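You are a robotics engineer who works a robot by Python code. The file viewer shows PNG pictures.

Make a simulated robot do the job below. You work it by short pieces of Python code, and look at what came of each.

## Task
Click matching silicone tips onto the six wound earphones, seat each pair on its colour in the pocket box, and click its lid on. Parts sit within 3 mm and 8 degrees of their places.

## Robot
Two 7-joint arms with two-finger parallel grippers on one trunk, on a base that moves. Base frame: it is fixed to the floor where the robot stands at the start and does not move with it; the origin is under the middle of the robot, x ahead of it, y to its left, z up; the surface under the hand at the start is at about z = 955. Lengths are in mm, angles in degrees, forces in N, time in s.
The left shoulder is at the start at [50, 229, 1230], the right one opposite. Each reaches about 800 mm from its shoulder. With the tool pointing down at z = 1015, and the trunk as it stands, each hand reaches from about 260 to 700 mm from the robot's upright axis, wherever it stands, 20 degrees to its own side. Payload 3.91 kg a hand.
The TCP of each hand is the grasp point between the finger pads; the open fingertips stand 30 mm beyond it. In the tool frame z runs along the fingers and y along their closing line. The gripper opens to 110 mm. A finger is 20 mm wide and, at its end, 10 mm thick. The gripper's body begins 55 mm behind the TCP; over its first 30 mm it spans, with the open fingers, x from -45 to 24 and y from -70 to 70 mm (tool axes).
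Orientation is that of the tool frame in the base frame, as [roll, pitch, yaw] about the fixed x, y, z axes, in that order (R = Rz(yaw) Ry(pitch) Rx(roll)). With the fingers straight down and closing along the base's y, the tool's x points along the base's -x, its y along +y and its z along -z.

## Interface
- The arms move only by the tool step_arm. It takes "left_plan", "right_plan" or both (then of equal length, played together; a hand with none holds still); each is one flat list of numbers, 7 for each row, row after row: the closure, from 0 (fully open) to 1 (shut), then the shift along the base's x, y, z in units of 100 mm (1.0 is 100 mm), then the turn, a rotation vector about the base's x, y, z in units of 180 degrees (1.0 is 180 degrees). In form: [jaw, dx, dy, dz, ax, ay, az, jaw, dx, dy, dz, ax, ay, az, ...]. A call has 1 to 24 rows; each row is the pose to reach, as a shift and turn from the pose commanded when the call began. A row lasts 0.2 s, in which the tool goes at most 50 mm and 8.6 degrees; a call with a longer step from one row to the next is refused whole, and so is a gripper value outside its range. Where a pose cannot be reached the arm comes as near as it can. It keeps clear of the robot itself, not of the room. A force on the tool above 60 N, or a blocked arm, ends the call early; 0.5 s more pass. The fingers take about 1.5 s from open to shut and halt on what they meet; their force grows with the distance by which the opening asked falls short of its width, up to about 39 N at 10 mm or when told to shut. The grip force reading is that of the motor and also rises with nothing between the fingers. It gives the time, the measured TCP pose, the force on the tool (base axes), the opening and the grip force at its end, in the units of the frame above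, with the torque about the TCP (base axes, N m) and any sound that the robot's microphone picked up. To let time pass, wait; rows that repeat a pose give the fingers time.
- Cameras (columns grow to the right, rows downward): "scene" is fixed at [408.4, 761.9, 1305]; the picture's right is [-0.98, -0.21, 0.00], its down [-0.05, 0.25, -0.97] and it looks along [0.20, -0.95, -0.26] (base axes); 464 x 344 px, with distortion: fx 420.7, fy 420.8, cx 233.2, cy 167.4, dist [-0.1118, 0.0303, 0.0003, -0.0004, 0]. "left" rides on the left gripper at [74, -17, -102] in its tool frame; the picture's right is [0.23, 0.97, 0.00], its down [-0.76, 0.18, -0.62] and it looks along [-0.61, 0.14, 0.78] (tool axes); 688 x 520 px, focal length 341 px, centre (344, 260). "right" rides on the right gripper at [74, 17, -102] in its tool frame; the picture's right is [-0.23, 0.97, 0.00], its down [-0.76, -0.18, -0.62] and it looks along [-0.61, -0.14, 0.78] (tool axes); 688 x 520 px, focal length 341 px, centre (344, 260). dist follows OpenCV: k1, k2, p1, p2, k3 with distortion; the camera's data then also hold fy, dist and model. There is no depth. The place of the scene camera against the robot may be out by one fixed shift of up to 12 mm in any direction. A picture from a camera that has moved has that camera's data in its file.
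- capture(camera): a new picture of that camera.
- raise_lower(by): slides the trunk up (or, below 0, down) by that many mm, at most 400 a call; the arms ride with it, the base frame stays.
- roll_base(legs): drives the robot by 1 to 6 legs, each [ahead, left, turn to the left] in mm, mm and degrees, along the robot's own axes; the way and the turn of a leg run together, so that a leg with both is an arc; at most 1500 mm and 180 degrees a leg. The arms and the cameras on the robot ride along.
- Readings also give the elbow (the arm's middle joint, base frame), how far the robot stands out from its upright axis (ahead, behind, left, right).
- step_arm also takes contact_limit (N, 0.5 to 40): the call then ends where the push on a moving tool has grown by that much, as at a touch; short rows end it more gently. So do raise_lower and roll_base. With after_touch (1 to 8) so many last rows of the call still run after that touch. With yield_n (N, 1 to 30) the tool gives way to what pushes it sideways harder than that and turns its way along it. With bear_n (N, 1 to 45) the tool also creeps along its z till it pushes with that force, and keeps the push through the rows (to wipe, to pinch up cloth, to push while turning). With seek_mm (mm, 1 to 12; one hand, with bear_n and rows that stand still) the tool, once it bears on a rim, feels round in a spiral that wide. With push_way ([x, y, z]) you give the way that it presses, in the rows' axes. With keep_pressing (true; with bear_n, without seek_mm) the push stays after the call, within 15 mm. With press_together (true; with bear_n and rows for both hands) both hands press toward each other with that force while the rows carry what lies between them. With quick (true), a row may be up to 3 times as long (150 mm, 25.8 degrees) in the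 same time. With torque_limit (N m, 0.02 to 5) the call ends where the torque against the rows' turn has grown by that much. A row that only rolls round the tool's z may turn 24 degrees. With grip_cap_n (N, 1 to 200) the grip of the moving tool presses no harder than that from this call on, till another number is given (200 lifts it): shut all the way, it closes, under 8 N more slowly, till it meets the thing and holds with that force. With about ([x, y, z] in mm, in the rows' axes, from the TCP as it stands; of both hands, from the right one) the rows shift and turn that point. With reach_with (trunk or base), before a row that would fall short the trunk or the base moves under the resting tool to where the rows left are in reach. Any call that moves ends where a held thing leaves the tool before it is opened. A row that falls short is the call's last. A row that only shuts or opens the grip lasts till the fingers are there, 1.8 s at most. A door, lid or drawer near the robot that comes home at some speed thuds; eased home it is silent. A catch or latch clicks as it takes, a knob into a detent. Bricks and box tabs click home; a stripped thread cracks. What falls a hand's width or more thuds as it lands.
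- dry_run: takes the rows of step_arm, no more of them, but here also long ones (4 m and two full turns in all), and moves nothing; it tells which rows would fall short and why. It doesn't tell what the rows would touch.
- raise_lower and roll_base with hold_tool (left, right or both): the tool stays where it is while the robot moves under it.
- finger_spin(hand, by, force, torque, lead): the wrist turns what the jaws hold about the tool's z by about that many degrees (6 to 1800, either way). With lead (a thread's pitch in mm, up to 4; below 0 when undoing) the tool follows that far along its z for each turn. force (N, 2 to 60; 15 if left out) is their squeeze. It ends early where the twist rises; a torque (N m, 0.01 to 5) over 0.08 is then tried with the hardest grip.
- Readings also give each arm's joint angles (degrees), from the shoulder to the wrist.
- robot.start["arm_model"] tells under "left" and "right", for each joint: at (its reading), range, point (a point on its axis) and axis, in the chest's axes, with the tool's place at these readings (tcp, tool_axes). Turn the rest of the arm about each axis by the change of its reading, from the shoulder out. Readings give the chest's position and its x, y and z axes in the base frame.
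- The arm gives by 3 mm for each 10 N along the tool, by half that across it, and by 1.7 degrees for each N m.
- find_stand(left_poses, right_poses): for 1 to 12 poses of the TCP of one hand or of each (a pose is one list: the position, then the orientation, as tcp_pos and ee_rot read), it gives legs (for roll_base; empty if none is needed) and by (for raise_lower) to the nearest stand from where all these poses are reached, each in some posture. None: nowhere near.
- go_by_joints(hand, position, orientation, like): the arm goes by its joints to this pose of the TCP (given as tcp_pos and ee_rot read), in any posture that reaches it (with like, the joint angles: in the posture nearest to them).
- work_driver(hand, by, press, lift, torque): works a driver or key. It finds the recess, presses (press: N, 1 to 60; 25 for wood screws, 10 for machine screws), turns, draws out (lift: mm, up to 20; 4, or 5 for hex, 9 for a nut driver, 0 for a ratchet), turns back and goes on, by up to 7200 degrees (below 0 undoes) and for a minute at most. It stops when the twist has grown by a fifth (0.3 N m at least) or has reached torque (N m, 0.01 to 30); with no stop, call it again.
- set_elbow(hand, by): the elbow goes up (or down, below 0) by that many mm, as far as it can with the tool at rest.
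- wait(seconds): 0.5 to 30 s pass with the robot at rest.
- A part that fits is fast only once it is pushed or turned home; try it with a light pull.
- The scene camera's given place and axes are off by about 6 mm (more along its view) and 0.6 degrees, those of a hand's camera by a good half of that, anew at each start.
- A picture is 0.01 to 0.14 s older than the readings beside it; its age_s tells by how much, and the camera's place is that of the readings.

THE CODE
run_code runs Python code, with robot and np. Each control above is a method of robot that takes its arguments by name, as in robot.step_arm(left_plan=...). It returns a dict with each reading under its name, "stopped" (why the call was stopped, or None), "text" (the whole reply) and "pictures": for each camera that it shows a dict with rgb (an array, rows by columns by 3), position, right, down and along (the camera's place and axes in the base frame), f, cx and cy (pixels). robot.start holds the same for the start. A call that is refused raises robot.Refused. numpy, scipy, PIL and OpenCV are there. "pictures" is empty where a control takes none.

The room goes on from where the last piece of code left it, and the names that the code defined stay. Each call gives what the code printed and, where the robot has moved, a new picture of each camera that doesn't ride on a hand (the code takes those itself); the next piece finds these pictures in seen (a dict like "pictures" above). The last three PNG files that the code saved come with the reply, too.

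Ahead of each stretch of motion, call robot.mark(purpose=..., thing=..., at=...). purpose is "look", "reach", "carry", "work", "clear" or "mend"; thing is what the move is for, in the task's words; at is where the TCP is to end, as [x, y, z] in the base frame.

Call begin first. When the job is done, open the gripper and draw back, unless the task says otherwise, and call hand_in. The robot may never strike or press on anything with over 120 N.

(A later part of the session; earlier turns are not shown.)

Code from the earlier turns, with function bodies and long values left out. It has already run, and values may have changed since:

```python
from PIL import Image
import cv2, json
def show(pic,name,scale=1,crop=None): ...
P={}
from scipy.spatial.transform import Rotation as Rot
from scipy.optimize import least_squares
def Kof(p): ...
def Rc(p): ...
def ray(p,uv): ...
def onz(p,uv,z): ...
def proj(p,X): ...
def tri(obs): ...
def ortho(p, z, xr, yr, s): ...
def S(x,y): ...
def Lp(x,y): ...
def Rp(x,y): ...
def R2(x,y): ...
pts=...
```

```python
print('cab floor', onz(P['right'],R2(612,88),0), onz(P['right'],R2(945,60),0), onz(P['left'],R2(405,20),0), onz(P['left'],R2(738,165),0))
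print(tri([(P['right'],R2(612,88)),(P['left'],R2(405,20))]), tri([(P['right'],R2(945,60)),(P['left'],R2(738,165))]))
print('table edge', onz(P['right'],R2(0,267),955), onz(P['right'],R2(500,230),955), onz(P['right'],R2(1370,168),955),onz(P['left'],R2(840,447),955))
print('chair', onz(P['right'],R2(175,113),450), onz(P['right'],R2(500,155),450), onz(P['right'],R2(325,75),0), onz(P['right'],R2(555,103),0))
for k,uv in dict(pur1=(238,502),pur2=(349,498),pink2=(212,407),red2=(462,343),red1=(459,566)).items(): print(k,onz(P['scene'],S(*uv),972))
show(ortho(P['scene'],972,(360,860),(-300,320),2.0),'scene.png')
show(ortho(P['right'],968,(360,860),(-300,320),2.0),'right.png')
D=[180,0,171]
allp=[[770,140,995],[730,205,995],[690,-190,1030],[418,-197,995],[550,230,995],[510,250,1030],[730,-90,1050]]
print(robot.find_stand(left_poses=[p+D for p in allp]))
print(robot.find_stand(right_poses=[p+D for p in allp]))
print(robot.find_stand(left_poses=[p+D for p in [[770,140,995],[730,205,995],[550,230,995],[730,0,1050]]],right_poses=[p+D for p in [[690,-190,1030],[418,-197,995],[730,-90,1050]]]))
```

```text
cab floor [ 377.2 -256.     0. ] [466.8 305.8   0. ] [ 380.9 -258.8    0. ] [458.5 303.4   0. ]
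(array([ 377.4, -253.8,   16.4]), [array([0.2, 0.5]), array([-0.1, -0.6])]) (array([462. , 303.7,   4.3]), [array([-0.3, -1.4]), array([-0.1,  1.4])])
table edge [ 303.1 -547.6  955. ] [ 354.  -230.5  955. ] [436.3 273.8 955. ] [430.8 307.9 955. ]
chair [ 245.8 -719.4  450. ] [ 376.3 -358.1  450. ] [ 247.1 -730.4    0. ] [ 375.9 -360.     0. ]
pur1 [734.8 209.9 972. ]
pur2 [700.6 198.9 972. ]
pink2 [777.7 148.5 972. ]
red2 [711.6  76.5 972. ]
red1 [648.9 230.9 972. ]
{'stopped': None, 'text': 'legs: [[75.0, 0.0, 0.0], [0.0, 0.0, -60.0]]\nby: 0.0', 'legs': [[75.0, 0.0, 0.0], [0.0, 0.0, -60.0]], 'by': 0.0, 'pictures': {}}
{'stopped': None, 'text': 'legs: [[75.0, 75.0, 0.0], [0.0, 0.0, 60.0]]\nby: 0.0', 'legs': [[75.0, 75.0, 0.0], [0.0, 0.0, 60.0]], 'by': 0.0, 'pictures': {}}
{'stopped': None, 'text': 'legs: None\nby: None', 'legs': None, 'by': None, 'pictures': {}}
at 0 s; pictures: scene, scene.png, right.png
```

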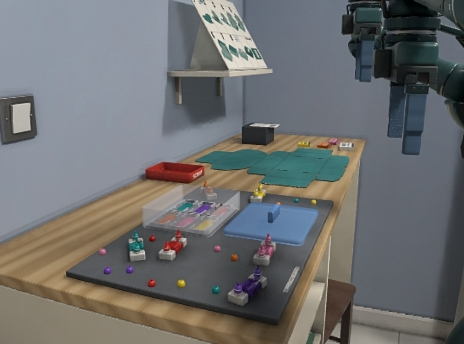

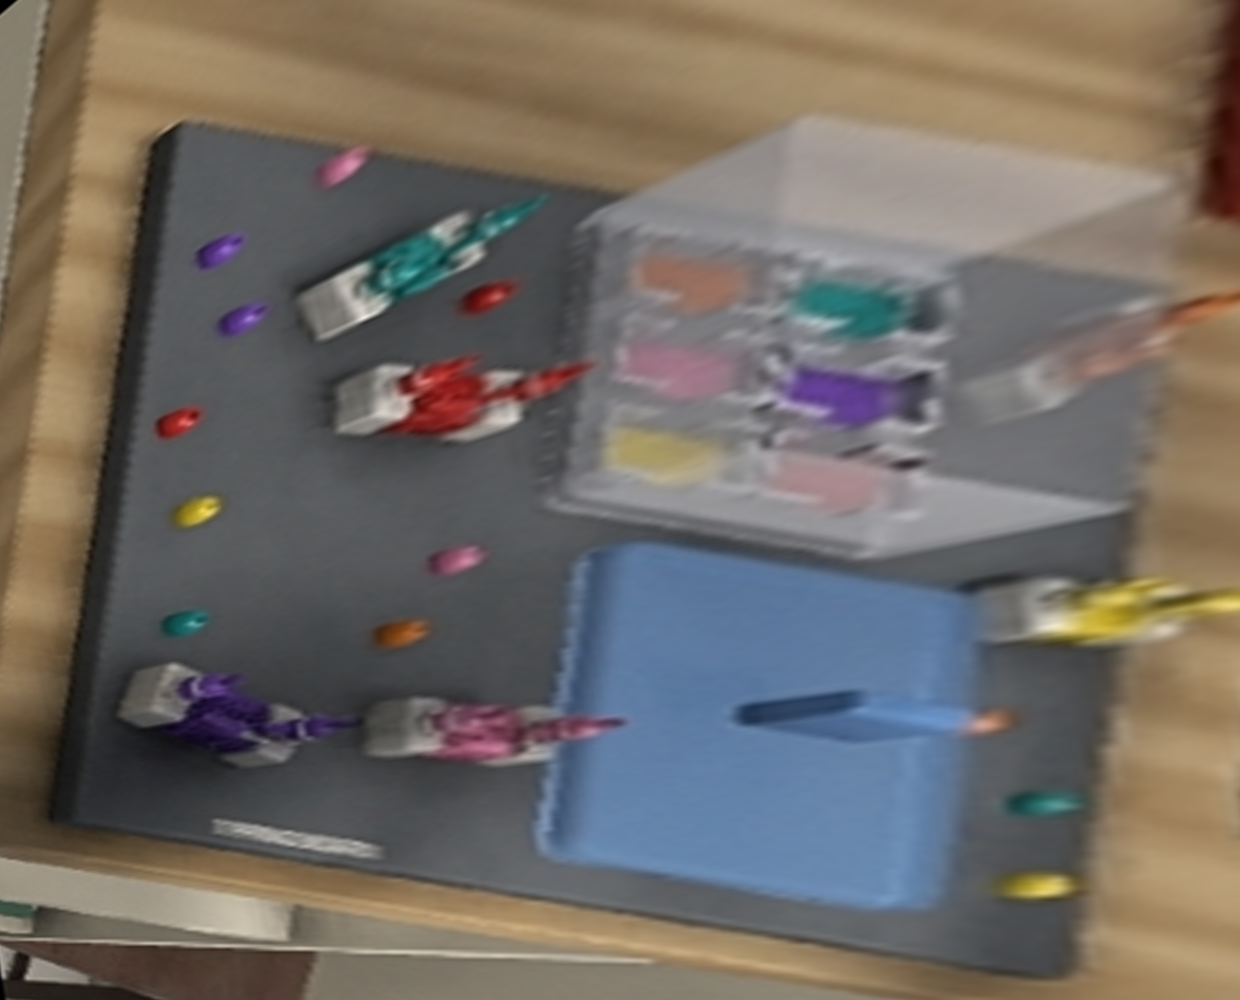

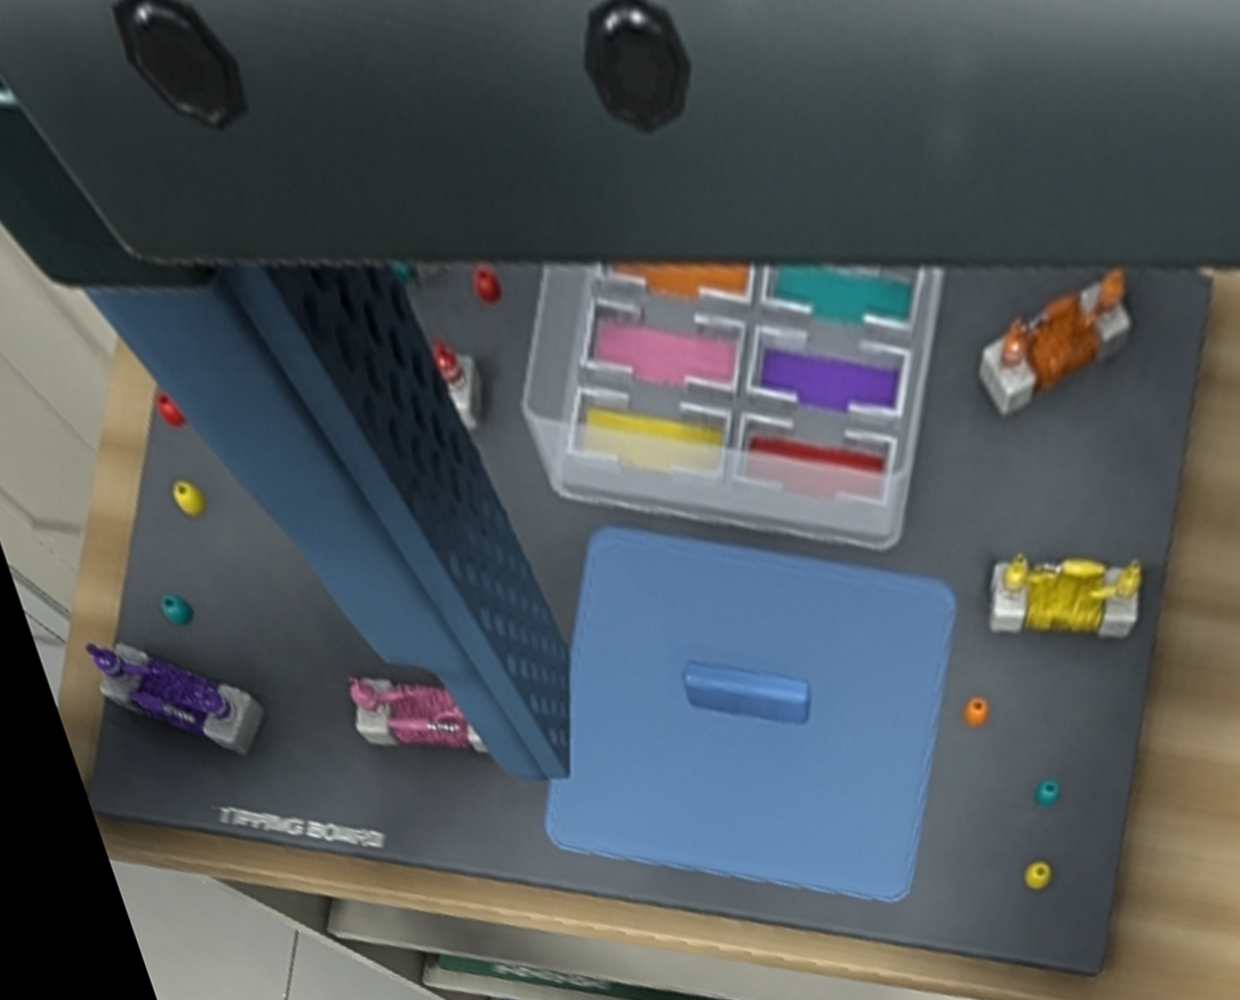

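```python
AM=robot.start['arm_model']['left']
def fk(q,AM=AM):
    R=np.eye(3);t=np.zeros(3);el=None
    for i in range(7):
        a=np.array(AM['axis'][i]);a=a/np.linalg.norm(a);p=np.array(AM['point'][i])
        if i==3: el=R@p+t
        Ri=Rot.from_rotvec(a*np.radians(q[i]-AM['at'][i])).as_matrix()
        t=R@(p-Ri@p)+t;R=R@Ri
    return R@np.array(AM['tcp'])+t, R@np.array(AM['tool_axes']).T, el
rng=np.array(AM['range'])
def ik(pos,yaw,base,q0,cz=1229.6):
    Rb=Rot.from_euler('z',base[2],degrees=True).as_matrix()
    p=Rb.T@(np.array(pos)-[base[0],base[1],cz]); Rt=Rb.T@Rot.from_euler('xyz',[180,0,yaw],degrees=True).as_matrix()
    mid=rng.mean(1);half=(rng[:,1]-rng[:,0])/2
    def f(q):
        x,R,e=fk(q)
        return np.r_[x-p,200*Rot.from_matrix(R@Rt.T).as_rotvec(),0.5*((q-mid)/half)**4,0.002*(q-q0)]
    s=least_squares(f,np.clip(q0,rng[:,0]+1,rng[:,1]-1),bounds=(rng[:,0],rng[:,1]))
    return s.x,np.linalg.norm(s.fun[:6]),Rb@fk(s.x)[2]+[base[0],base[1],cz]
test=[[778,148,995],[735,210,995],[690,-240,1030],[419,-197,995],[550,230,995],[510,250,1030],[495,75,1030],[495,75,1080],[730,-90,1060],[500,-55,1010]]
for base in [(70,-40,-35),(70,-60,-45),(70,0,-50),(70,0,-60)]:
    print(base)
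    for p in test:
        q,e,el=ik(p,81,base,np.array(AM['at']))
        print('  ',p,q.round(0),round(e,1),el.round(0))
```

```text
(70, -40, -35)
   [778, 148, 995] [ 84.  69. -90.  64.  91. -84. -69.] 0.0 [ 509.  278. 1217.]
   [735, 210, 995] [ 79.  83. -86.  77.  90. -83. -70.] 0.0 [ 464.  336. 1220.]
   [690, -240, 1030] [ 91.  20. -96.  48.  95. -87. -36.] 0.0 [ 536.   18. 1235.]
   [419, -197, 995] [  92.   29. -101.  114.   88.  -80.   21.] 0.0 [ 549.   69. 1236.]
   [550, 230, 995] [ 67. 114. -83. 122.  90. -73. -55.] 0.0 [ 329.  414. 1274.]
   [510, 250, 1030] [ 71. 124. -82. 129.  94. -77. -59.] 0.0 [ 273.  423. 1285.]
   [495, 75, 1030] [ 76.  92. -78. 138.  88. -88. -18.] 0.0 [ 428.  368. 1231.]
   [495, 75, 1080] [ 83.  91. -74. 137.  97. -96. -18.] 0.0 [ 430.  366. 1234.]
   [730, -90, 1060] [ 97.  44. -99.  67.  96. -89. -42.] 0.0 [ 550.  151. 1256.]
   [500, -55, 1010] [ 91.  62. -98. 126.  87. -84.   0.] 0.0 [ 527.  243. 1230.]
(70, -60, -45)
   [778, 148, 995] [ 75.  89. -83.  71.  92. -82. -72.] 0.0 [ 505.  267. 1225.]
   [735, 210, 995] [ 69. 101. -83.  81.  96. -78. -75.] 0.0 [ 459.  311. 1247.]
   [690, -240, 1030] [ 93.  43. -97.  70.  94. -86. -27.] 0.0 [ 576.   38. 1240.]
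   [419, -197, 995] [  91.   46. -100.  127.   85.  -82.   27.] 0.0 [ 578.   55. 1229.]
   [550, 230, 995] [ 68. 133. -92. 122.  93. -66. -66.] 0.0 [ 309.  365. 1304.]
   [510, 250, 1030] [ 74. 144. -89. 128.  95. -75. -71.] 0.0 [ 245.  369. 1298.]
   [495, 75, 1030] [ 67. 118. -76. 144.  91. -78. -27.] 0.0 [ 387.  348. 1283.]
   [495, 75, 1080] [ 67. 120. -63. 143. 102. -85. -28.] 0.0 [ 377.  351. 1292.]
   [730, -90, 1060] [ 98.  66. -98.  81.  93. -90. -39.] 0.0 [ 563.  160. 1247.]
   [500, -55, 1010] [ 81.  83. -88. 136.  85. -86.  -1.] 0.0 [ 522.  244. 1222.]
(70, 0, -50)
   [778, 148, 995] [ 73.  92. -82.  76.  93. -81. -64.] 0.0 [ 522.  300. 1229.]
   [735, 210, 995] [ 69. 105. -83.  87.  96. -76. -67.] 0.0 [ 476.  347. 1253.]
   [690, -240, 1030] [ 93.  41. -97.  63.  94. -86. -27.] 0.0 [ 580.   39. 1238.]
   [419, -197, 995] [  91.   43. -100.  120.   86.  -82.   28.] 0.0 [ 583.   51. 1231.]
   [550, 230, 995] [ 66. 134. -92. 128.  92. -65. -56.] 0.0 [ 338.  403. 1311.]
   [510, 250, 1030] [ 74. 146. -89. 135.  94. -74. -61.] 0.0 [ 269.  411. 1300.]
   [495, 75, 1030] [ 53. 114. -64. 144.  93. -74. -16.] 4.7 [ 448.  359. 1301.]
   [495, 75, 1080] [ 62. 115. -58. 144. 103. -85. -17.] 2.2 [ 437.  368. 1292.]
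   [730, -90, 1060] [ 98.  65. -98.  80.  93. -90. -35.] 0.0 [ 581.  171. 1248.]
   [500, -55, 1010] [ 85.  78. -92. 133.  85. -86.   6.] 0.0 [ 560.  239. 1222.]
(70, 0, -60)
   [778, 148, 995] [ 70. 108. -87.  80.  99. -76. -68.] 0.0 [ 519.  283. 1256.]
   [735, 210, 995] [ 73. 120. -92.  88.  99. -73. -72.] 0.0 [ 470.  324. 1268.]
   [690, -240, 1030] [ 93.  59. -96.  76.  92. -87. -22.] 0.0 [ 603.   47. 1236.]
   [419, -197, 995] [ 89.  58. -98. 129.  84. -83.  33.] 0.0 [ 602.   38. 1223.]
   [550, 230, 995] [ 36. 146. -97. 128. 112. -35. -72.] 0.0 [ 384.  293. 1428.]
   [510, 250, 1030] [   8.  147.  -99.  129.  164.  -20. -121.] 28.1 [ 435.  196. 1476.]
   [495, 75, 1030] [ 39. 137. -68. 144. 103. -53. -30.] 18.0 [ 424.  294. 1402.]
   [495, 75, 1080] [ 68. 135. -68. 144. 107. -82. -28.] 15.4 [ 401.  350. 1313.]
   [730, -90, 1060] [ 93.  83. -90.  88.  90. -93. -34.] 0.0 [ 587.  174. 1233.]
   [500, -55, 1010] [ 68.  97. -77. 141.  85. -83.   6.] 0.0 [ 555.  238. 1240.]
at 0 s; pictures: none, as the robot has not moved
```

```python
print([onz(P['left'],(u,0),0).round(0) for u in (0,150,250,285,344,450,687)])
def probe(bx,by,h,r=690):
    Rb=Rot.from_euler('z',h,degrees=True).as_matrix()
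    L=Rb@np.array([r*np.cos(.35),r*np.sin(.35),0])+[bx,by,1100]
    Rr=Rb@np.array([r*np.cos(.35),-r*np.sin(.35),0])+[bx,by,1100]
    o=robot.find_stand(left_poses=[list(L)+[180,0,180+h]],right_poses=[list(Rr)+[180,0,180+h]])
    print((bx,by,h),o['legs'],o['by'])
for b in [(75,0,0),(110,0,0),(150,0,0),(75,0,-30),(75,-75,-30),(75,0,-45),(75,-75,-45),(150,0,-30),(150,0,-60),(150,75,-30)]: probe(*b)
```

```text
[array([ 499., -865.,   -0.]), array([ 393., -414.,    0.]), array([ 323., -114.,    0.]), array([298.,  -9.,   0.]), array([256., 168.,   0.]), array([181., 485.,   0.]), array([  14., 1195.,    0.])]
(75, 0, 0) None None
(110, 0, 0) None None
(150, 0, 0) None None
(75, 0, -30) [[75.0, -150.0, 0.0], [0.0, 0.0, -30.0]] 0.0
(75, -75, -30) [[75.0, -150.0, 0.0], [0.0, 0.0, -30.0]] 0.0
(75, 0, -45) [[75.0, -150.0, 0.0], [0.0, 0.0, -30.0]] 0.0
(75, -75, -45) [[0.0, -450.0, 0.0], [0.0, 0.0, -30.0]] 0.0
(150, 0, -30) None None
(150, 0, -60) [[0.0, -375.0, 0.0], [0.0, 0.0, -60.0]] 0.0
(150, 75, -30) None None
at 0 s; pictures: scene
```

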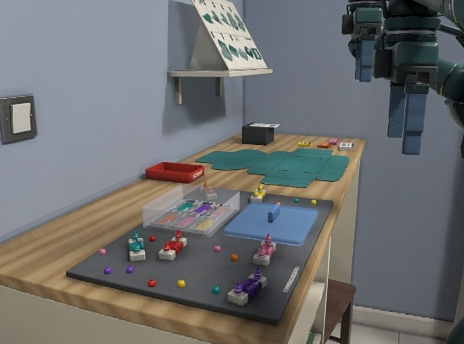

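```python
PICS=[]   # (pic, tcp_pos, ee_rot, width)
def brief(r):
    print('t',r['t'],'stop',r['stopped'],'| pos',r['left_tcp_pos'],'rot',r['left_ee_rot'],'F',r['left_force'],'T',r['left_torque'],'w',r['left_gripper_width'],'g',r['left_grasp_force'])
    for l in r['text'].split('\n'):
        if not any(l.startswith(s) for s in ('t:','left_','right_','trunk travel','robot x','stands out','chest')) and l.strip(): print('   >',l)
def cap():
    global ST
    r=robot.capture(camera='left'); p=dict(r['pictures']['left'])
    if 'left_tcp_pos' in r: ST=r
    p['tcp']=np.array(ST['left_tcp_pos']);p['rot']=np.array(ST['left_ee_rot']);p['w']=ST['left_gripper_width']
    PICS.append(p); return p
p0=dict(P['left']);p0['tcp']=np.array(robot.start['left_tcp_pos']);p0['rot']=np.array(robot.start['left_ee_rot']);p0['w']=110.1;PICS.append(p0)
robot.mark(purpose='reach',thing='silicone tips and earphones on the board',at=[421,-82,1217])
ST=r=robot.roll_base(legs=[[84,-32,-35]])
print(r['text']);print(list(r.keys()),list(r['pictures'].keys()))
p=cap();show(p,'left.png',2)
```

```text
t: 2.2
left_tcp_pos: [420.1, -77.9, 1218.1]
left_ee_rot: [-180.0, 0.0, 145.4]
left_force: [0.0, 0.5, -0.4]
left_torque: [0.0, -0.02, -0.01]
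left_gripper_width: 110.1
left_grasp_force: 0.0
left_joint angles: [111.6, 51.3, -74.7, 125.8, 121.0, -106.7, 81.2]
left_elbow: [526.3, 185.8, 1312.8]
right_tcp_pos: [284.8, -334.5, 1290.5]
right_ee_rot: [-180.0, -0.1, 145.3]
right_force: [-0.2, 0.6, 0.1]
right_torque: [0.0, -0.01, -0.01]
right_gripper_width: 110.1
right_grasp_force: 0.0
right_joint angles: [112.8, 31.0, -67.4, 106.0, -58.9, 115.2, -93.8]
right_elbow: [103.1, -533.4, 1344.8]
trunk travel left (down, up): [-450.0, 53.0]
robot x, y, heading: [70.0, -56.1, -34.7]
stands out: [381.0, 295.0, 523.0, 439.0]
chest position: [69.5, -54.9, 1229.8]
chest axes: [[0.8223, -0.569, 0.0002], [0.569, 0.8223, -0.0002], [0.0, 0.0003, 1.0]]
['stopped', 'text', 't', 'left_tcp_pos', 'left_ee_rot', 'left_force', 'left_torque', 'left_gripper_width', 'left_grasp_force', 'left_joint angles', 'left_elbow', 'right_tcp_pos', 'right_ee_rot', 'right_force', 'right_torque', 'right_gripper_width', 'right_grasp_force', 'right_joint angles', 'right_elbow', 'trunk travel left (down, up)', 'robot x, y, heading', 'stands out', 'chest position', 'chest axes', 'pictures'] []
at 2 s; pictures: scene, left.png
```

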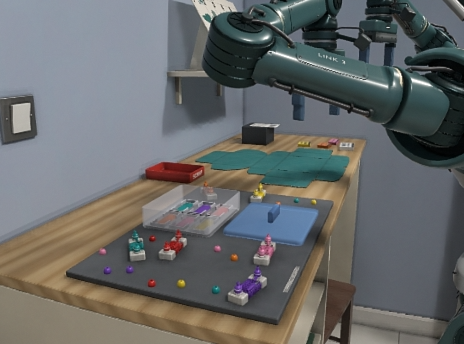

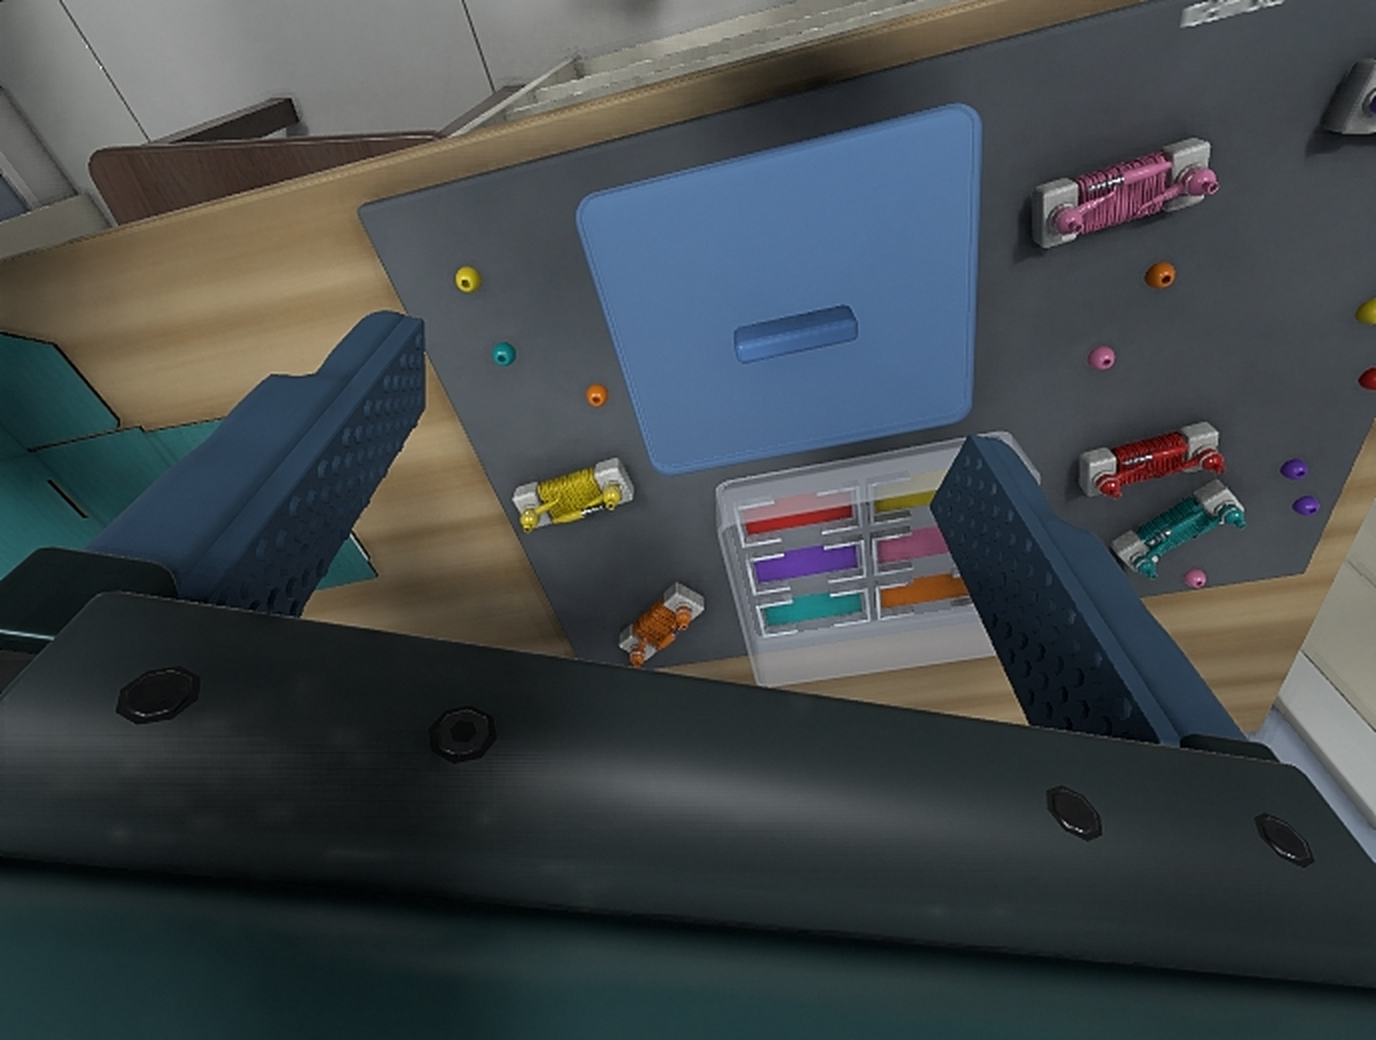

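```python
from scipy.interpolate import PchipInterpolator
def Rof(e): return Rot.from_euler('xyz',e,degrees=True)
def jaw(w): return float(np.clip(1-w/110,0,1))
JAW=0.0
def cur(): return np.array(ST['left_tcp_pos'],float),Rof(ST['left_ee_rot'])
def plan(wps,yaw=None,w=None,v=40,wv=8.0,jr=(0,1),p0=None,R0=None,rr=(0,1),blend=18,nmin=1,hold=0):
    """rows along a rounded polyline, eased at both ends"""
    c,Rc0=cur()
    if p0 is not None: c=np.array(p0,float)
    if R0 is not None: Rc0=R0
    pts=np.vstack([c]+[np.array(x,float) for x in wps])
    seg=np.linalg.norm(np.diff(pts,axis=0),axis=1)
    dense=[pts[0]]
    for i in range(1,len(pts)-1):
        b=min(blend,0.5*seg[i-1],0.5*seg[i]) 
        a=pts[i]+(pts[i-1]-pts[i])/max(seg[i-1],1e-6)*b; e=pts[i]+(pts[i+1]-pts[i])/max(seg[i],1e-6)*b
        for t in np.linspace(0,1,12): dense.append((1-t)**2*a+2*t*(1-t)*pts[i]+t*t*e)
    dense.append(pts[-1]);dense=np.array(dense)
    s=np.r_[0,np.cumsum(np.linalg.norm(np.diff(dense,axis=0),axis=1)+1e-9)]
    rv=np.zeros(3) if yaw is None else (Rof([180,0,yaw])*Rc0.inv()).as_rotvec(degrees=True)
    j1=JAW if w is None else jaw(w)
    for n in range(nmin,60):
        t=np.arange(1,n+1)/n
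        ta=min(0.5,3.0/n); vm=1/(1-ta)
        u=np.where(t<ta,vm*t*t/(2*ta),np.where(t>1-ta,1-vm*(1-t)**2/(2*ta),vm*(t-ta/2)))
        X=np.stack([np.interp(u*s[-1],s,dense[:,k]) for k in range(3)],1)-c
        ur=np.clip((u-rr[0])/(rr[1]-rr[0]),0,1)
        A=ur[:,None]*rv
        if np.linalg.norm(np.diff(np.vstack([np.zeros(3),X]),axis=0),axis=1).max()<=v and np.linalg.norm(np.diff(np.vstack([np.zeros(3),A]),axis=0),axis=1).max()<=wv: break
    J=JAW+(j1-JAW)*np.clip((t-jr[0])/(jr[1]-jr[0]),0,1)
    rows=np.c_[J,X/100,A/180]
    if hold: rows=np.vstack([rows]+[rows[-1:]]*hold)
    return rows
def run(rows,**kw):
    global ST,JAW
    rows=np.array(rows,float)
    assert len(rows)<=24,len(rows)
    r=robot.step_arm(left_plan=[float(x) for x in rows.ravel()],**kw)
    ST=r;JAW=float(rows[-1,0]);brief(r);return r
def go(wps,kw={},**k): return run(plan(wps,**k),**kw)
robot.mark(purpose='reach',thing='pink silicone tip',at=[580,95,996])
r=go([[525,30,1125]],yaw=110,w=70)
print(list(r['pictures'].keys()))
p=cap();show(p,'a.png',2)
r=go([[578,92,1045]],yaw=81,w=30)
p=cap();show(p,'b.png',2)
for p in PICS:
    R=Rof(p['rot']).as_matrix()
    print(R.T@(p['position']-p['tcp']), np.round(Rc(p)@R,4).tolist())
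```

```text
t 4.2 stop None | pos [526.1, 28.4, 1125.2] rot [-179.9, -0.1, 109.9] F [0.5, -0.7, 0.0] T [-0.01, -0.01, -0.01] w 70.3 g 0.1
   > left joints allow a turn about the tool's z of: [180.0, -160.0]
[]
t 5.9 stop None | pos [577.5, 92.8, 1044.2] rot [-179.8, 0.1, 81.3] F [0.6, -0.5, 0.1] T [-0.01, 0.0, 0.02] w 30.6 g 0.1
   > left joints allow a turn about the tool's z of: [130.0, -200.0]
[  76.7  -17.6 -102.7] [[0.2276, 0.9738, -0.0004], [-0.7606, 0.1775, -0.6245], [-0.608, 0.1425, 0.781]]
[  72.9  -18.7 -102.4] [[0.2261, 0.9741, 0.001], [-0.7618, 0.1775, -0.623], [-0.6071, 0.1401, 0.7822]]
[  73.8  -18.3 -101.5] [[0.2276, 0.9737, 0.0006], [-0.7616, 0.1784, -0.6231], [-0.6068, 0.1414, 0.7822]]
[  73.6  -17.2 -102.2] [[0.2257, 0.9742, 0.0017], [-0.7618, 0.1775, -0.623], [-0.6073, 0.1393, 0.7822]]
at 6 s; pictures: scene, a.png, b.png
```

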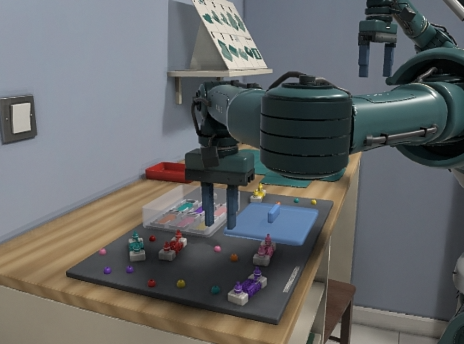

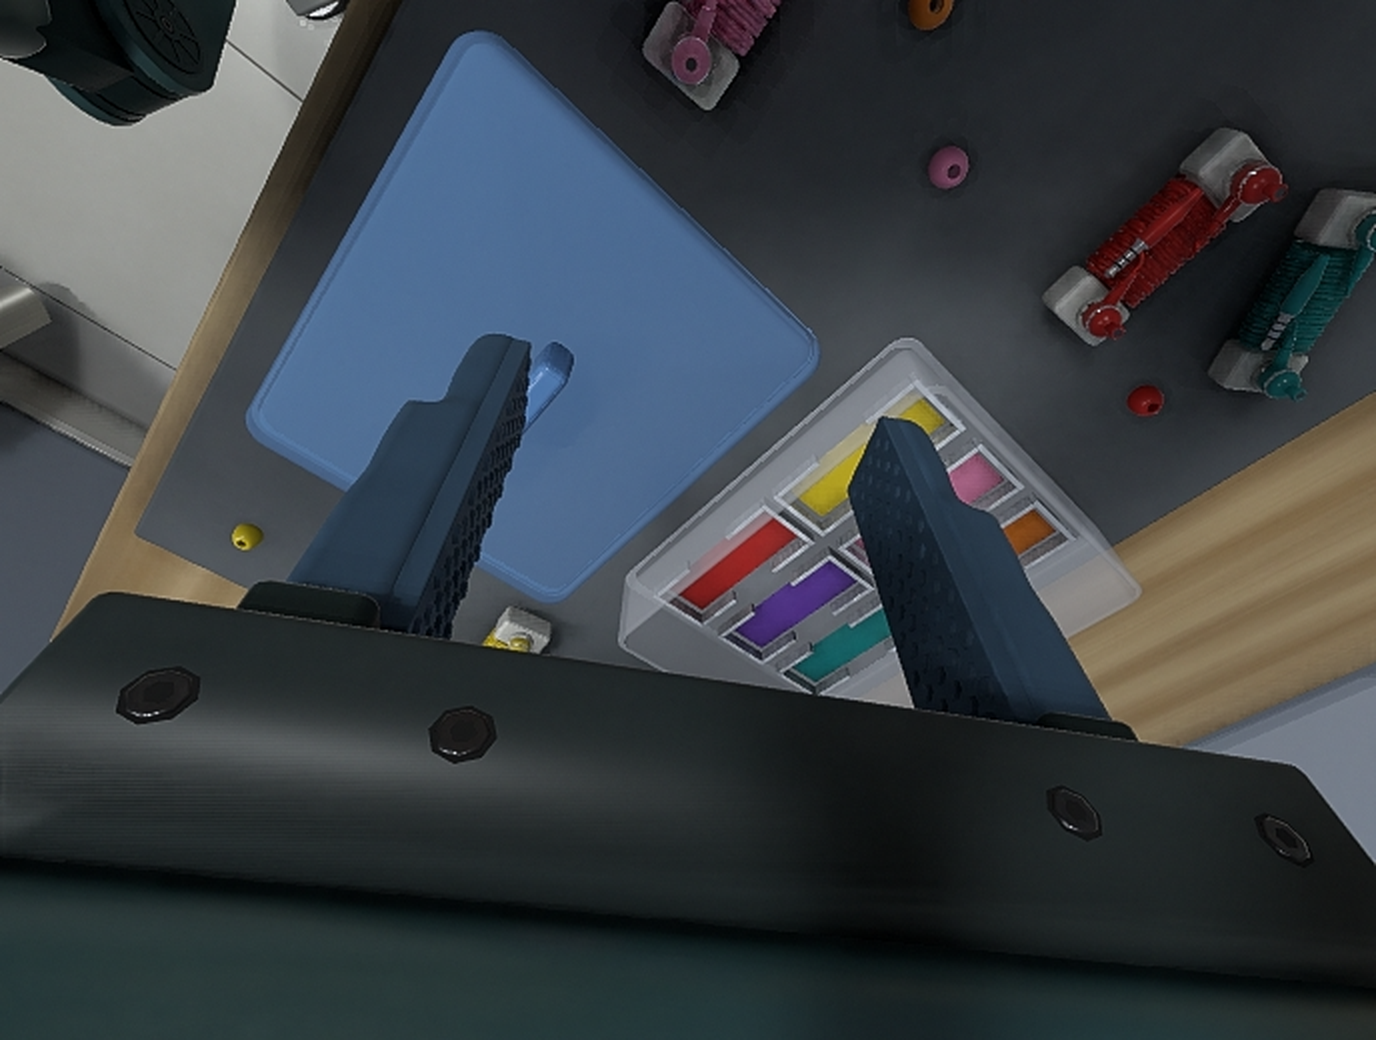

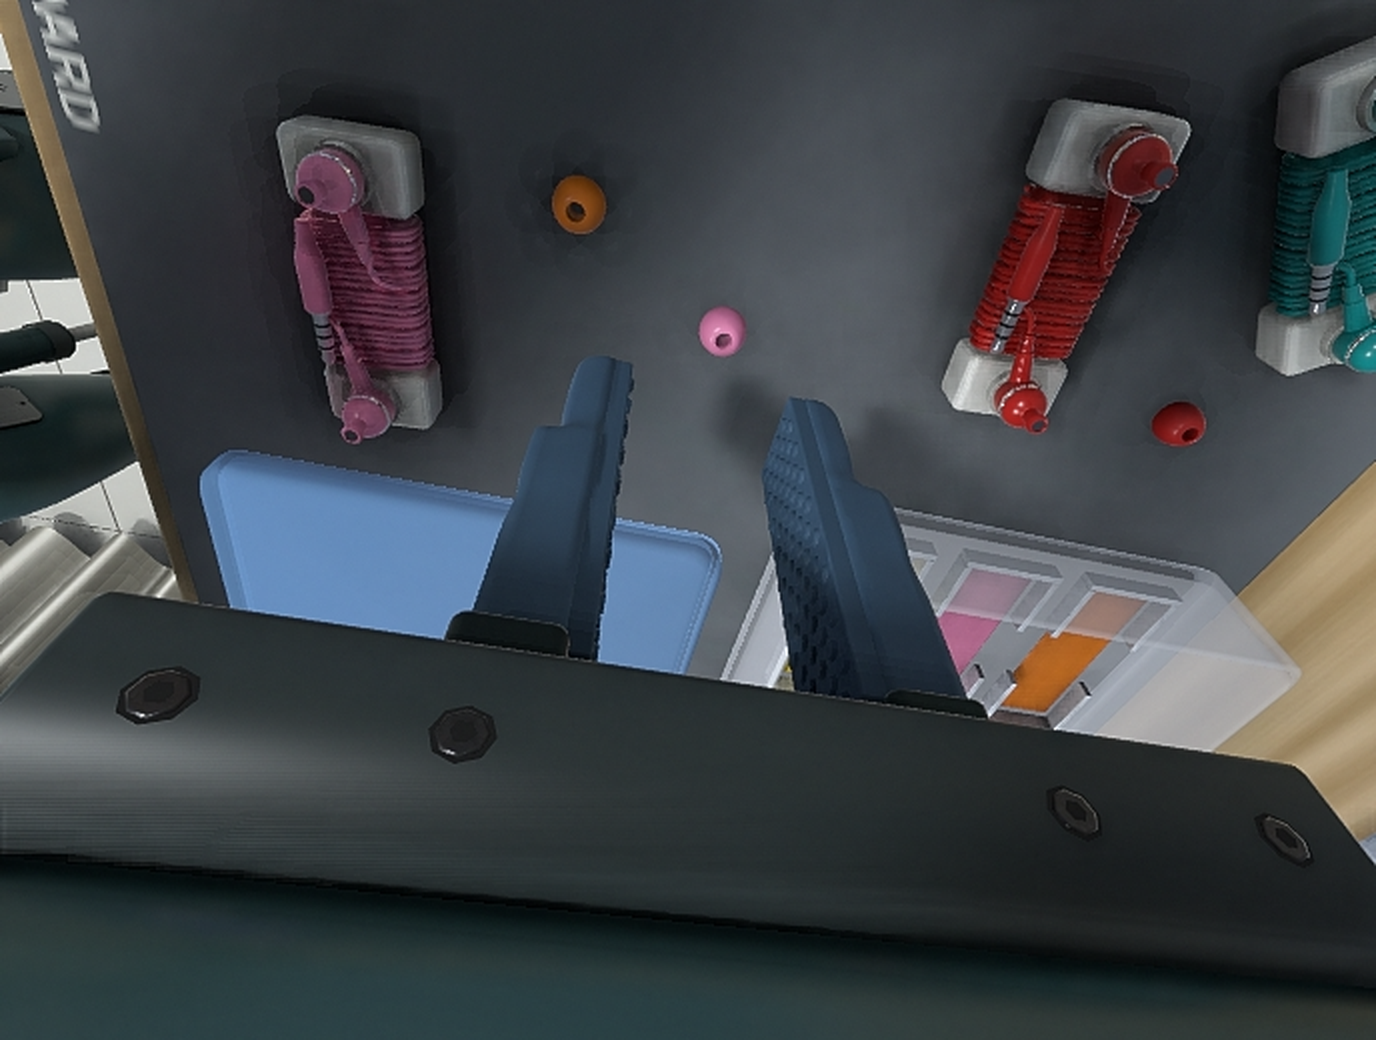

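```python
def zoom(p,c,h,s,marks=None):
    x0,y0=int(round(c[0]-h[0])),int(round(c[1]-h[1]))
    im=Image.fromarray(np.asarray(p['rgb']).astype(np.uint8)).crop((x0,y0,x0+2*h[0],y0+2*h[1])).resize((2*h[0]*s,2*h[1]*s),Image.BICUBIC)
    a=np.array(im)
    if marks is not None:
        for m in np.array(marks).reshape(-1,2):
            cv2.circle(a,(int(round((m[0]-x0+.5)*s-.5)),int(round((m[1]-y0+.5)*s-.5))),1,(0,255,0),-1)
    return a
def gam(a,g=0.7): return (255*(a/255.)**g).astype(np.uint8)
p=PICS[3]
show(gam(np.hstack([zoom(p,(180,140),(55,95),6),zoom(p,(535,135),(70,95),6)])),'a.png')
show(gam(np.hstack([zoom(p,(289,102),(20,20),12),zoom(p,(361,165),(20,20),12),zoom(p,(589,212),(20,20),12)])),'b.png')
show(gam(zoom(p,(350,230),(110,70),6)),'c.png')
```

```text
at 6 s; pictures: a.png, b.png, c.png
```

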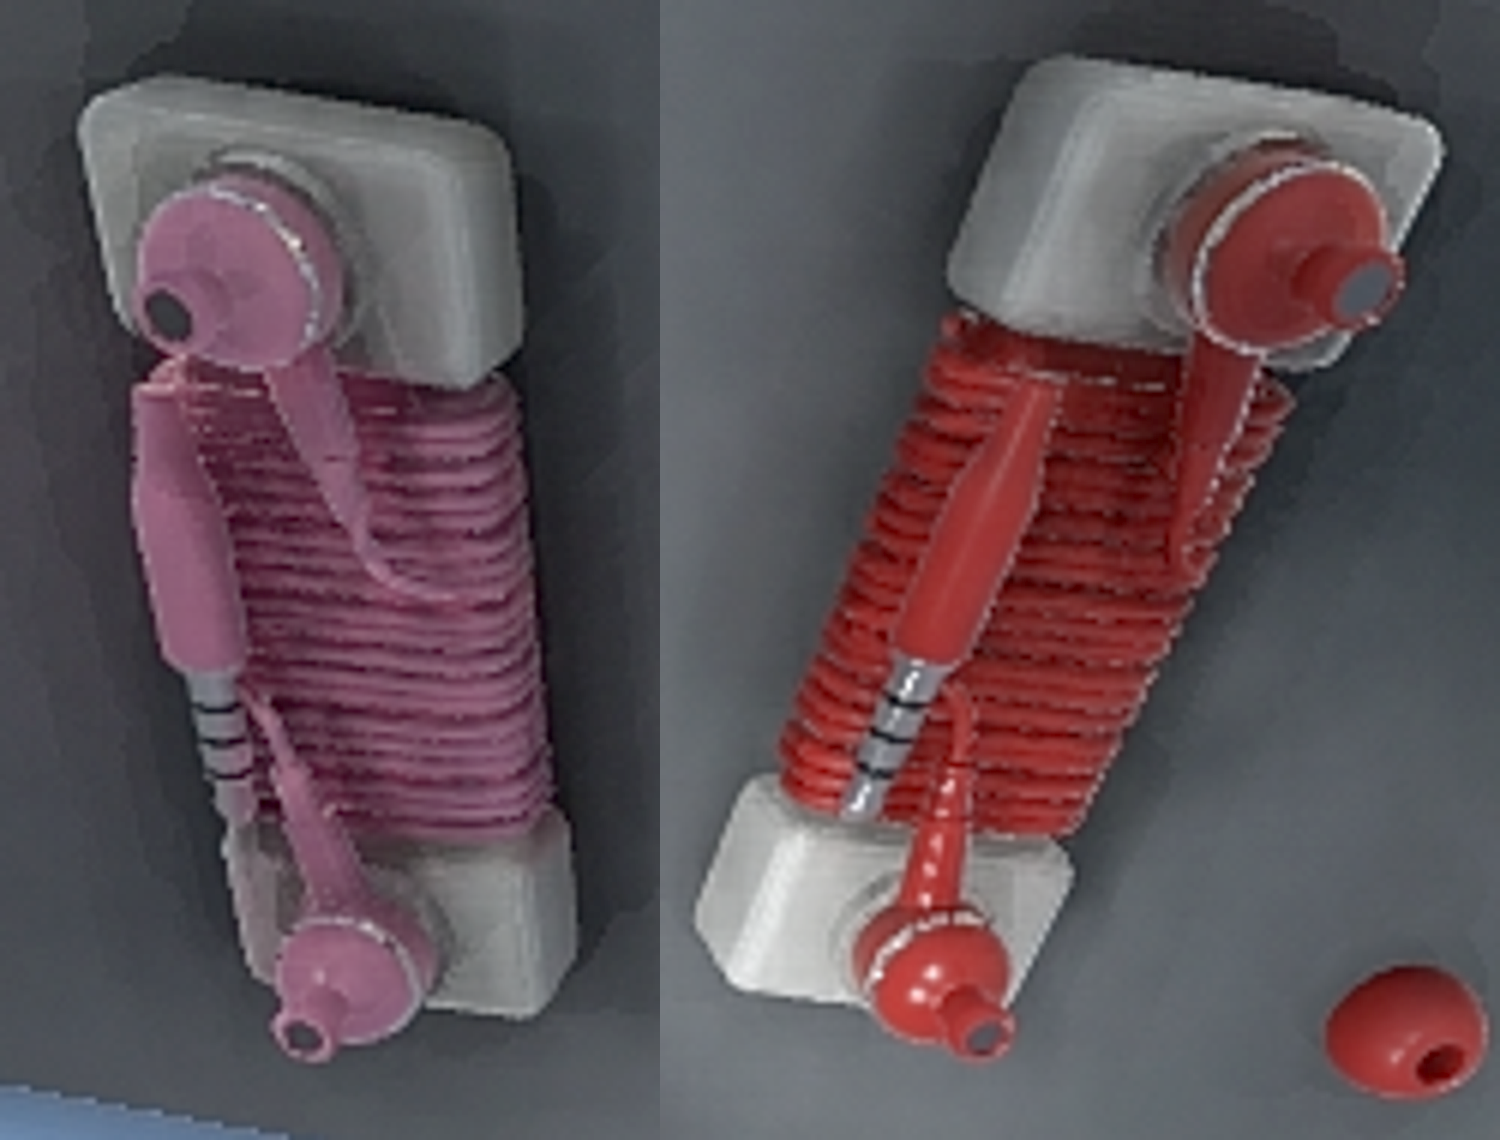

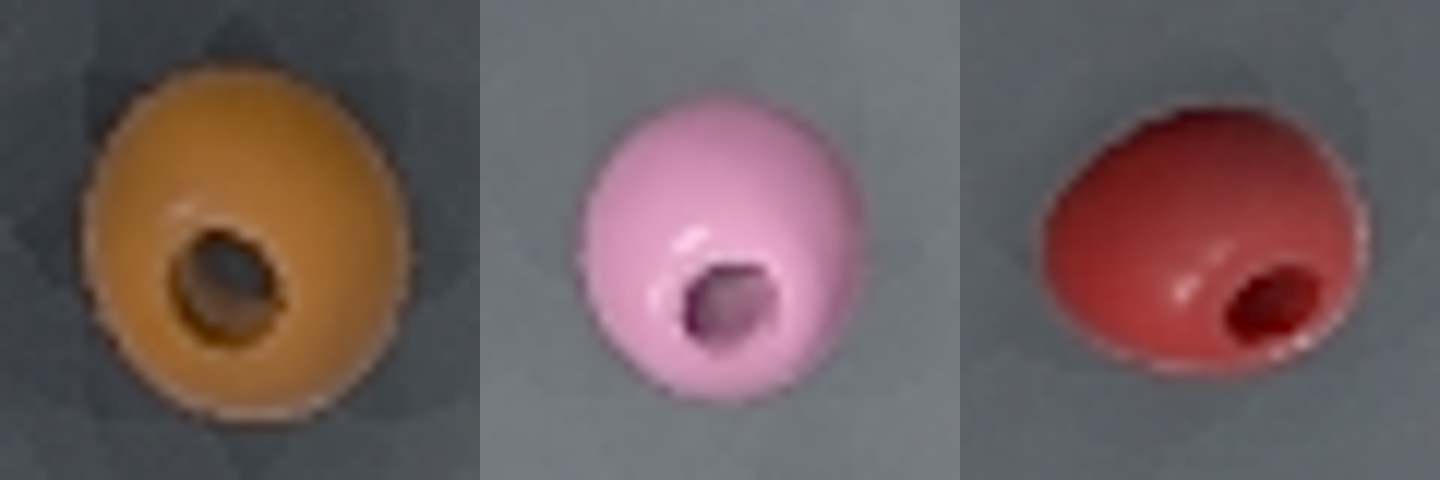

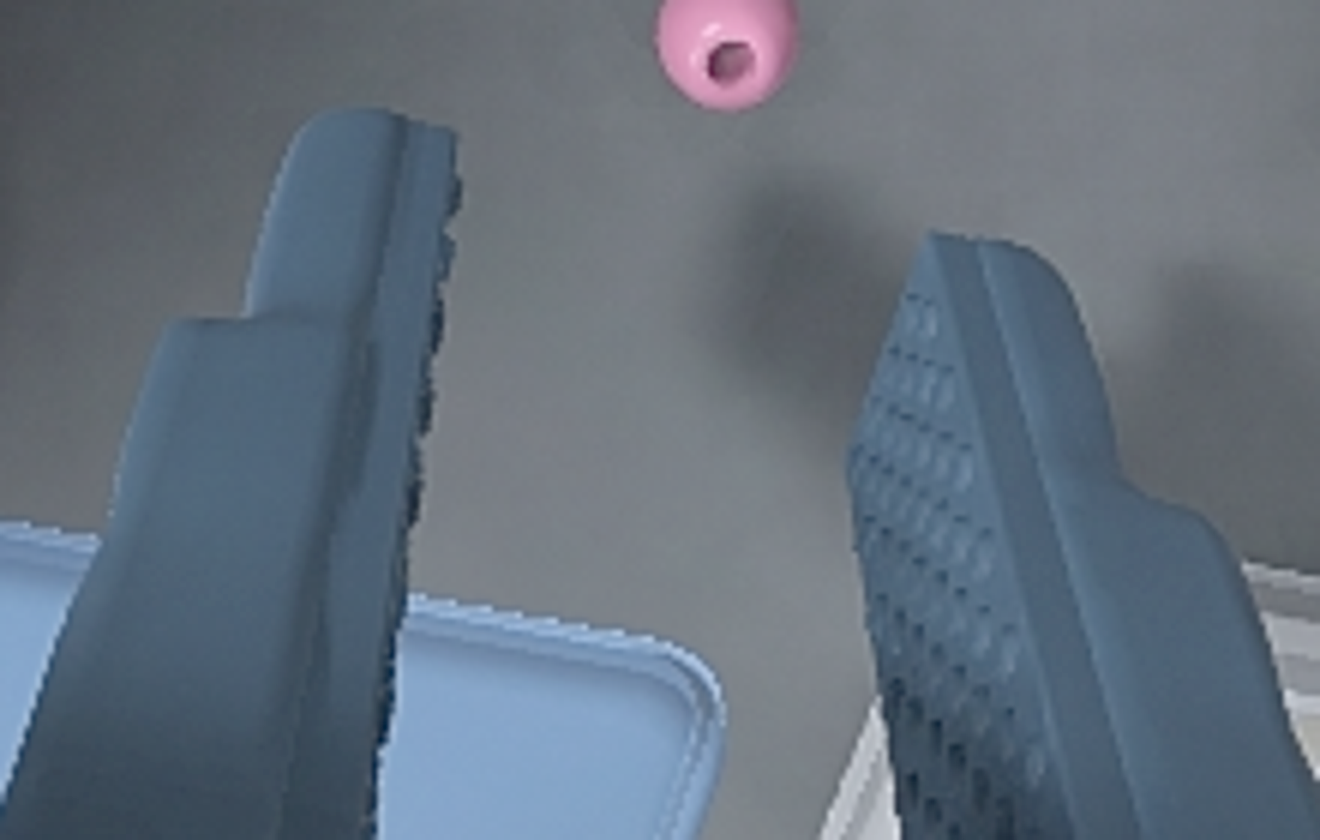

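```python
def grid(items,h=14,s=10,cols=5,g=0.7):
    # items: (pic, uv, label, marks)
    tiles=[]
    for it in items:
        p,uv,lab=it[:3]; c=np.round(uv).astype(int)
        a=gam(zoom(p,c,(h,h),s,it[3] if len(it)>3 else None),g).copy()
        cv2.putText(a,f'{lab} {c[0]},{c[1]}',(3,12),cv2.FONT_HERSHEY_SIMPLEX,0.42,(255,255,255),1)
        cc=int((h+.5)*s)
        for k in range(-h+1,h):
            L=7 if k%5==0 else 3
            if k==0:L=14
            cv2.line(a,(cc+k*s,2*h*s-1),(cc+k*s,2*h*s-L),(255,255,0),1);cv2.line(a,(0,cc+k*s),(L,cc+k*s),(255,255,0),1)
        tiles.append(a)
    while len(tiles)%cols: tiles.append(np.zeros_like(tiles[0]))
    return np.vstack([np.hstack(tiles[i:i+cols]) for i in range(0,len(tiles),cols)])
def disc_fit(p,uv,r,normal=(0,0,1),Z=None,X=None,rr=1.45):
    """centre of a small flat disc (radius r mm) that differs from the ring round it"""
    if X is None: X=onz(p,uv,Z)
    th=np.linspace(0,2*np.pi,40,endpoint=False)
    C=np.c_[np.cos(th),np.sin(th),0*th]
    off=proj(p,X+r*C)-proj(p,X)
    img=cv2.GaussianBlur(np.asarray(p['rgb']).astype(np.float32),(0,0),0.5)
    n=off/np.linalg.norm(off,axis=1)[:,None]
    def samp(q): return cv2.remap(img,q[...,0].astype(np.float32),q[...,1].astype(np.float32),cv2.INTER_LINEAR)
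    best=None;c0=np.array(uv,float)
    for step,R_ in ((0.4,2.4),(0.08,0.4)):
        g=np.arange(-R_,R_+1e-6,step);G=np.stack(np.meshgrid(g,g),-1).reshape(-1,1,2)+c0
        d=samp(G+off+0.7*n)-samp(G+off-0.7*n)
        m=d.mean(1);dirn=m/(np.linalg.norm(m,axis=1)[:,None]+1e-6)
        e=(d*dirn[:,None,:]).sum(2)
        sc=(np.sign(e)*np.sqrt(np.abs(e))).mean(1)
        c0=G[np.argmax(sc),0]
    return c0,sc.max()**2,c0+off
F={0:{'teal1':Lp(904,620),'yel1':Lp(830,778),'or1':Lp(426,525),'pink1':Lp(290,622),'npinkR':Lp(170,364),'npinkL':Lp(448,430)},
1:{'yel2':R2(466,283),'teal2':R2(505,358),'or2':R2(597,400),'or1':R2(1166,278),'pink1':R2(1107,361),'pur2':R2(1299,472),'pur1':R2(1311,509),'pink2':R2(1199,582),'npinkR':R2(1072,228),'npinkL':R2(1214,186)},
2:{'yel2':R2(242,543),'or1':R2(933,6),'pink1':R2(953,171),'red2':R2(1153,405),'npinkR':R2(691,64),'nredL':R2(1280,192),'nredR':R2(1116,333),'ntealR':R2(1298,393)},
3:{'or1':R2(576,210),'pink1':R2(723,340),'red2':R2(1189,434),'npinkR':R2(352,436),'npinkL':R2(306,193),'nredL':R2(1164,177),'nredR':R2(1039,426)}}
items=[];OBS=[]
for i in F:
    for k,uv in F[i].items():
        c,sc,mk=disc_fit(PICS[i],uv,1.7 if k[0]=='n' else 2.0,Z=1000 if k[0]=='n' else 978)
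        OBS.append((i,k,c));items.append((PICS[i],c,f'{i}{k}',mk[::4]))
show(grid(items,h=10,s=10,cols=7),'a.png')
fing=[(0,R2(424,320)),(0,R2(426,408)),(0,R2(968,435)),(0,R2(931,508)),(2,R2(530,343)),(2,R2(883,418)),(2,R2(848,492)),(3,(315.7,181.2)),(3,(394.7,198.2)),(3,(380.5,237))]
show(grid([(PICS[i],uv,str(i)) for i,uv in fing],h=12,s=11,cols=5),'b.png')
```

```text
at 6 s; pictures: a.png, b.png
```

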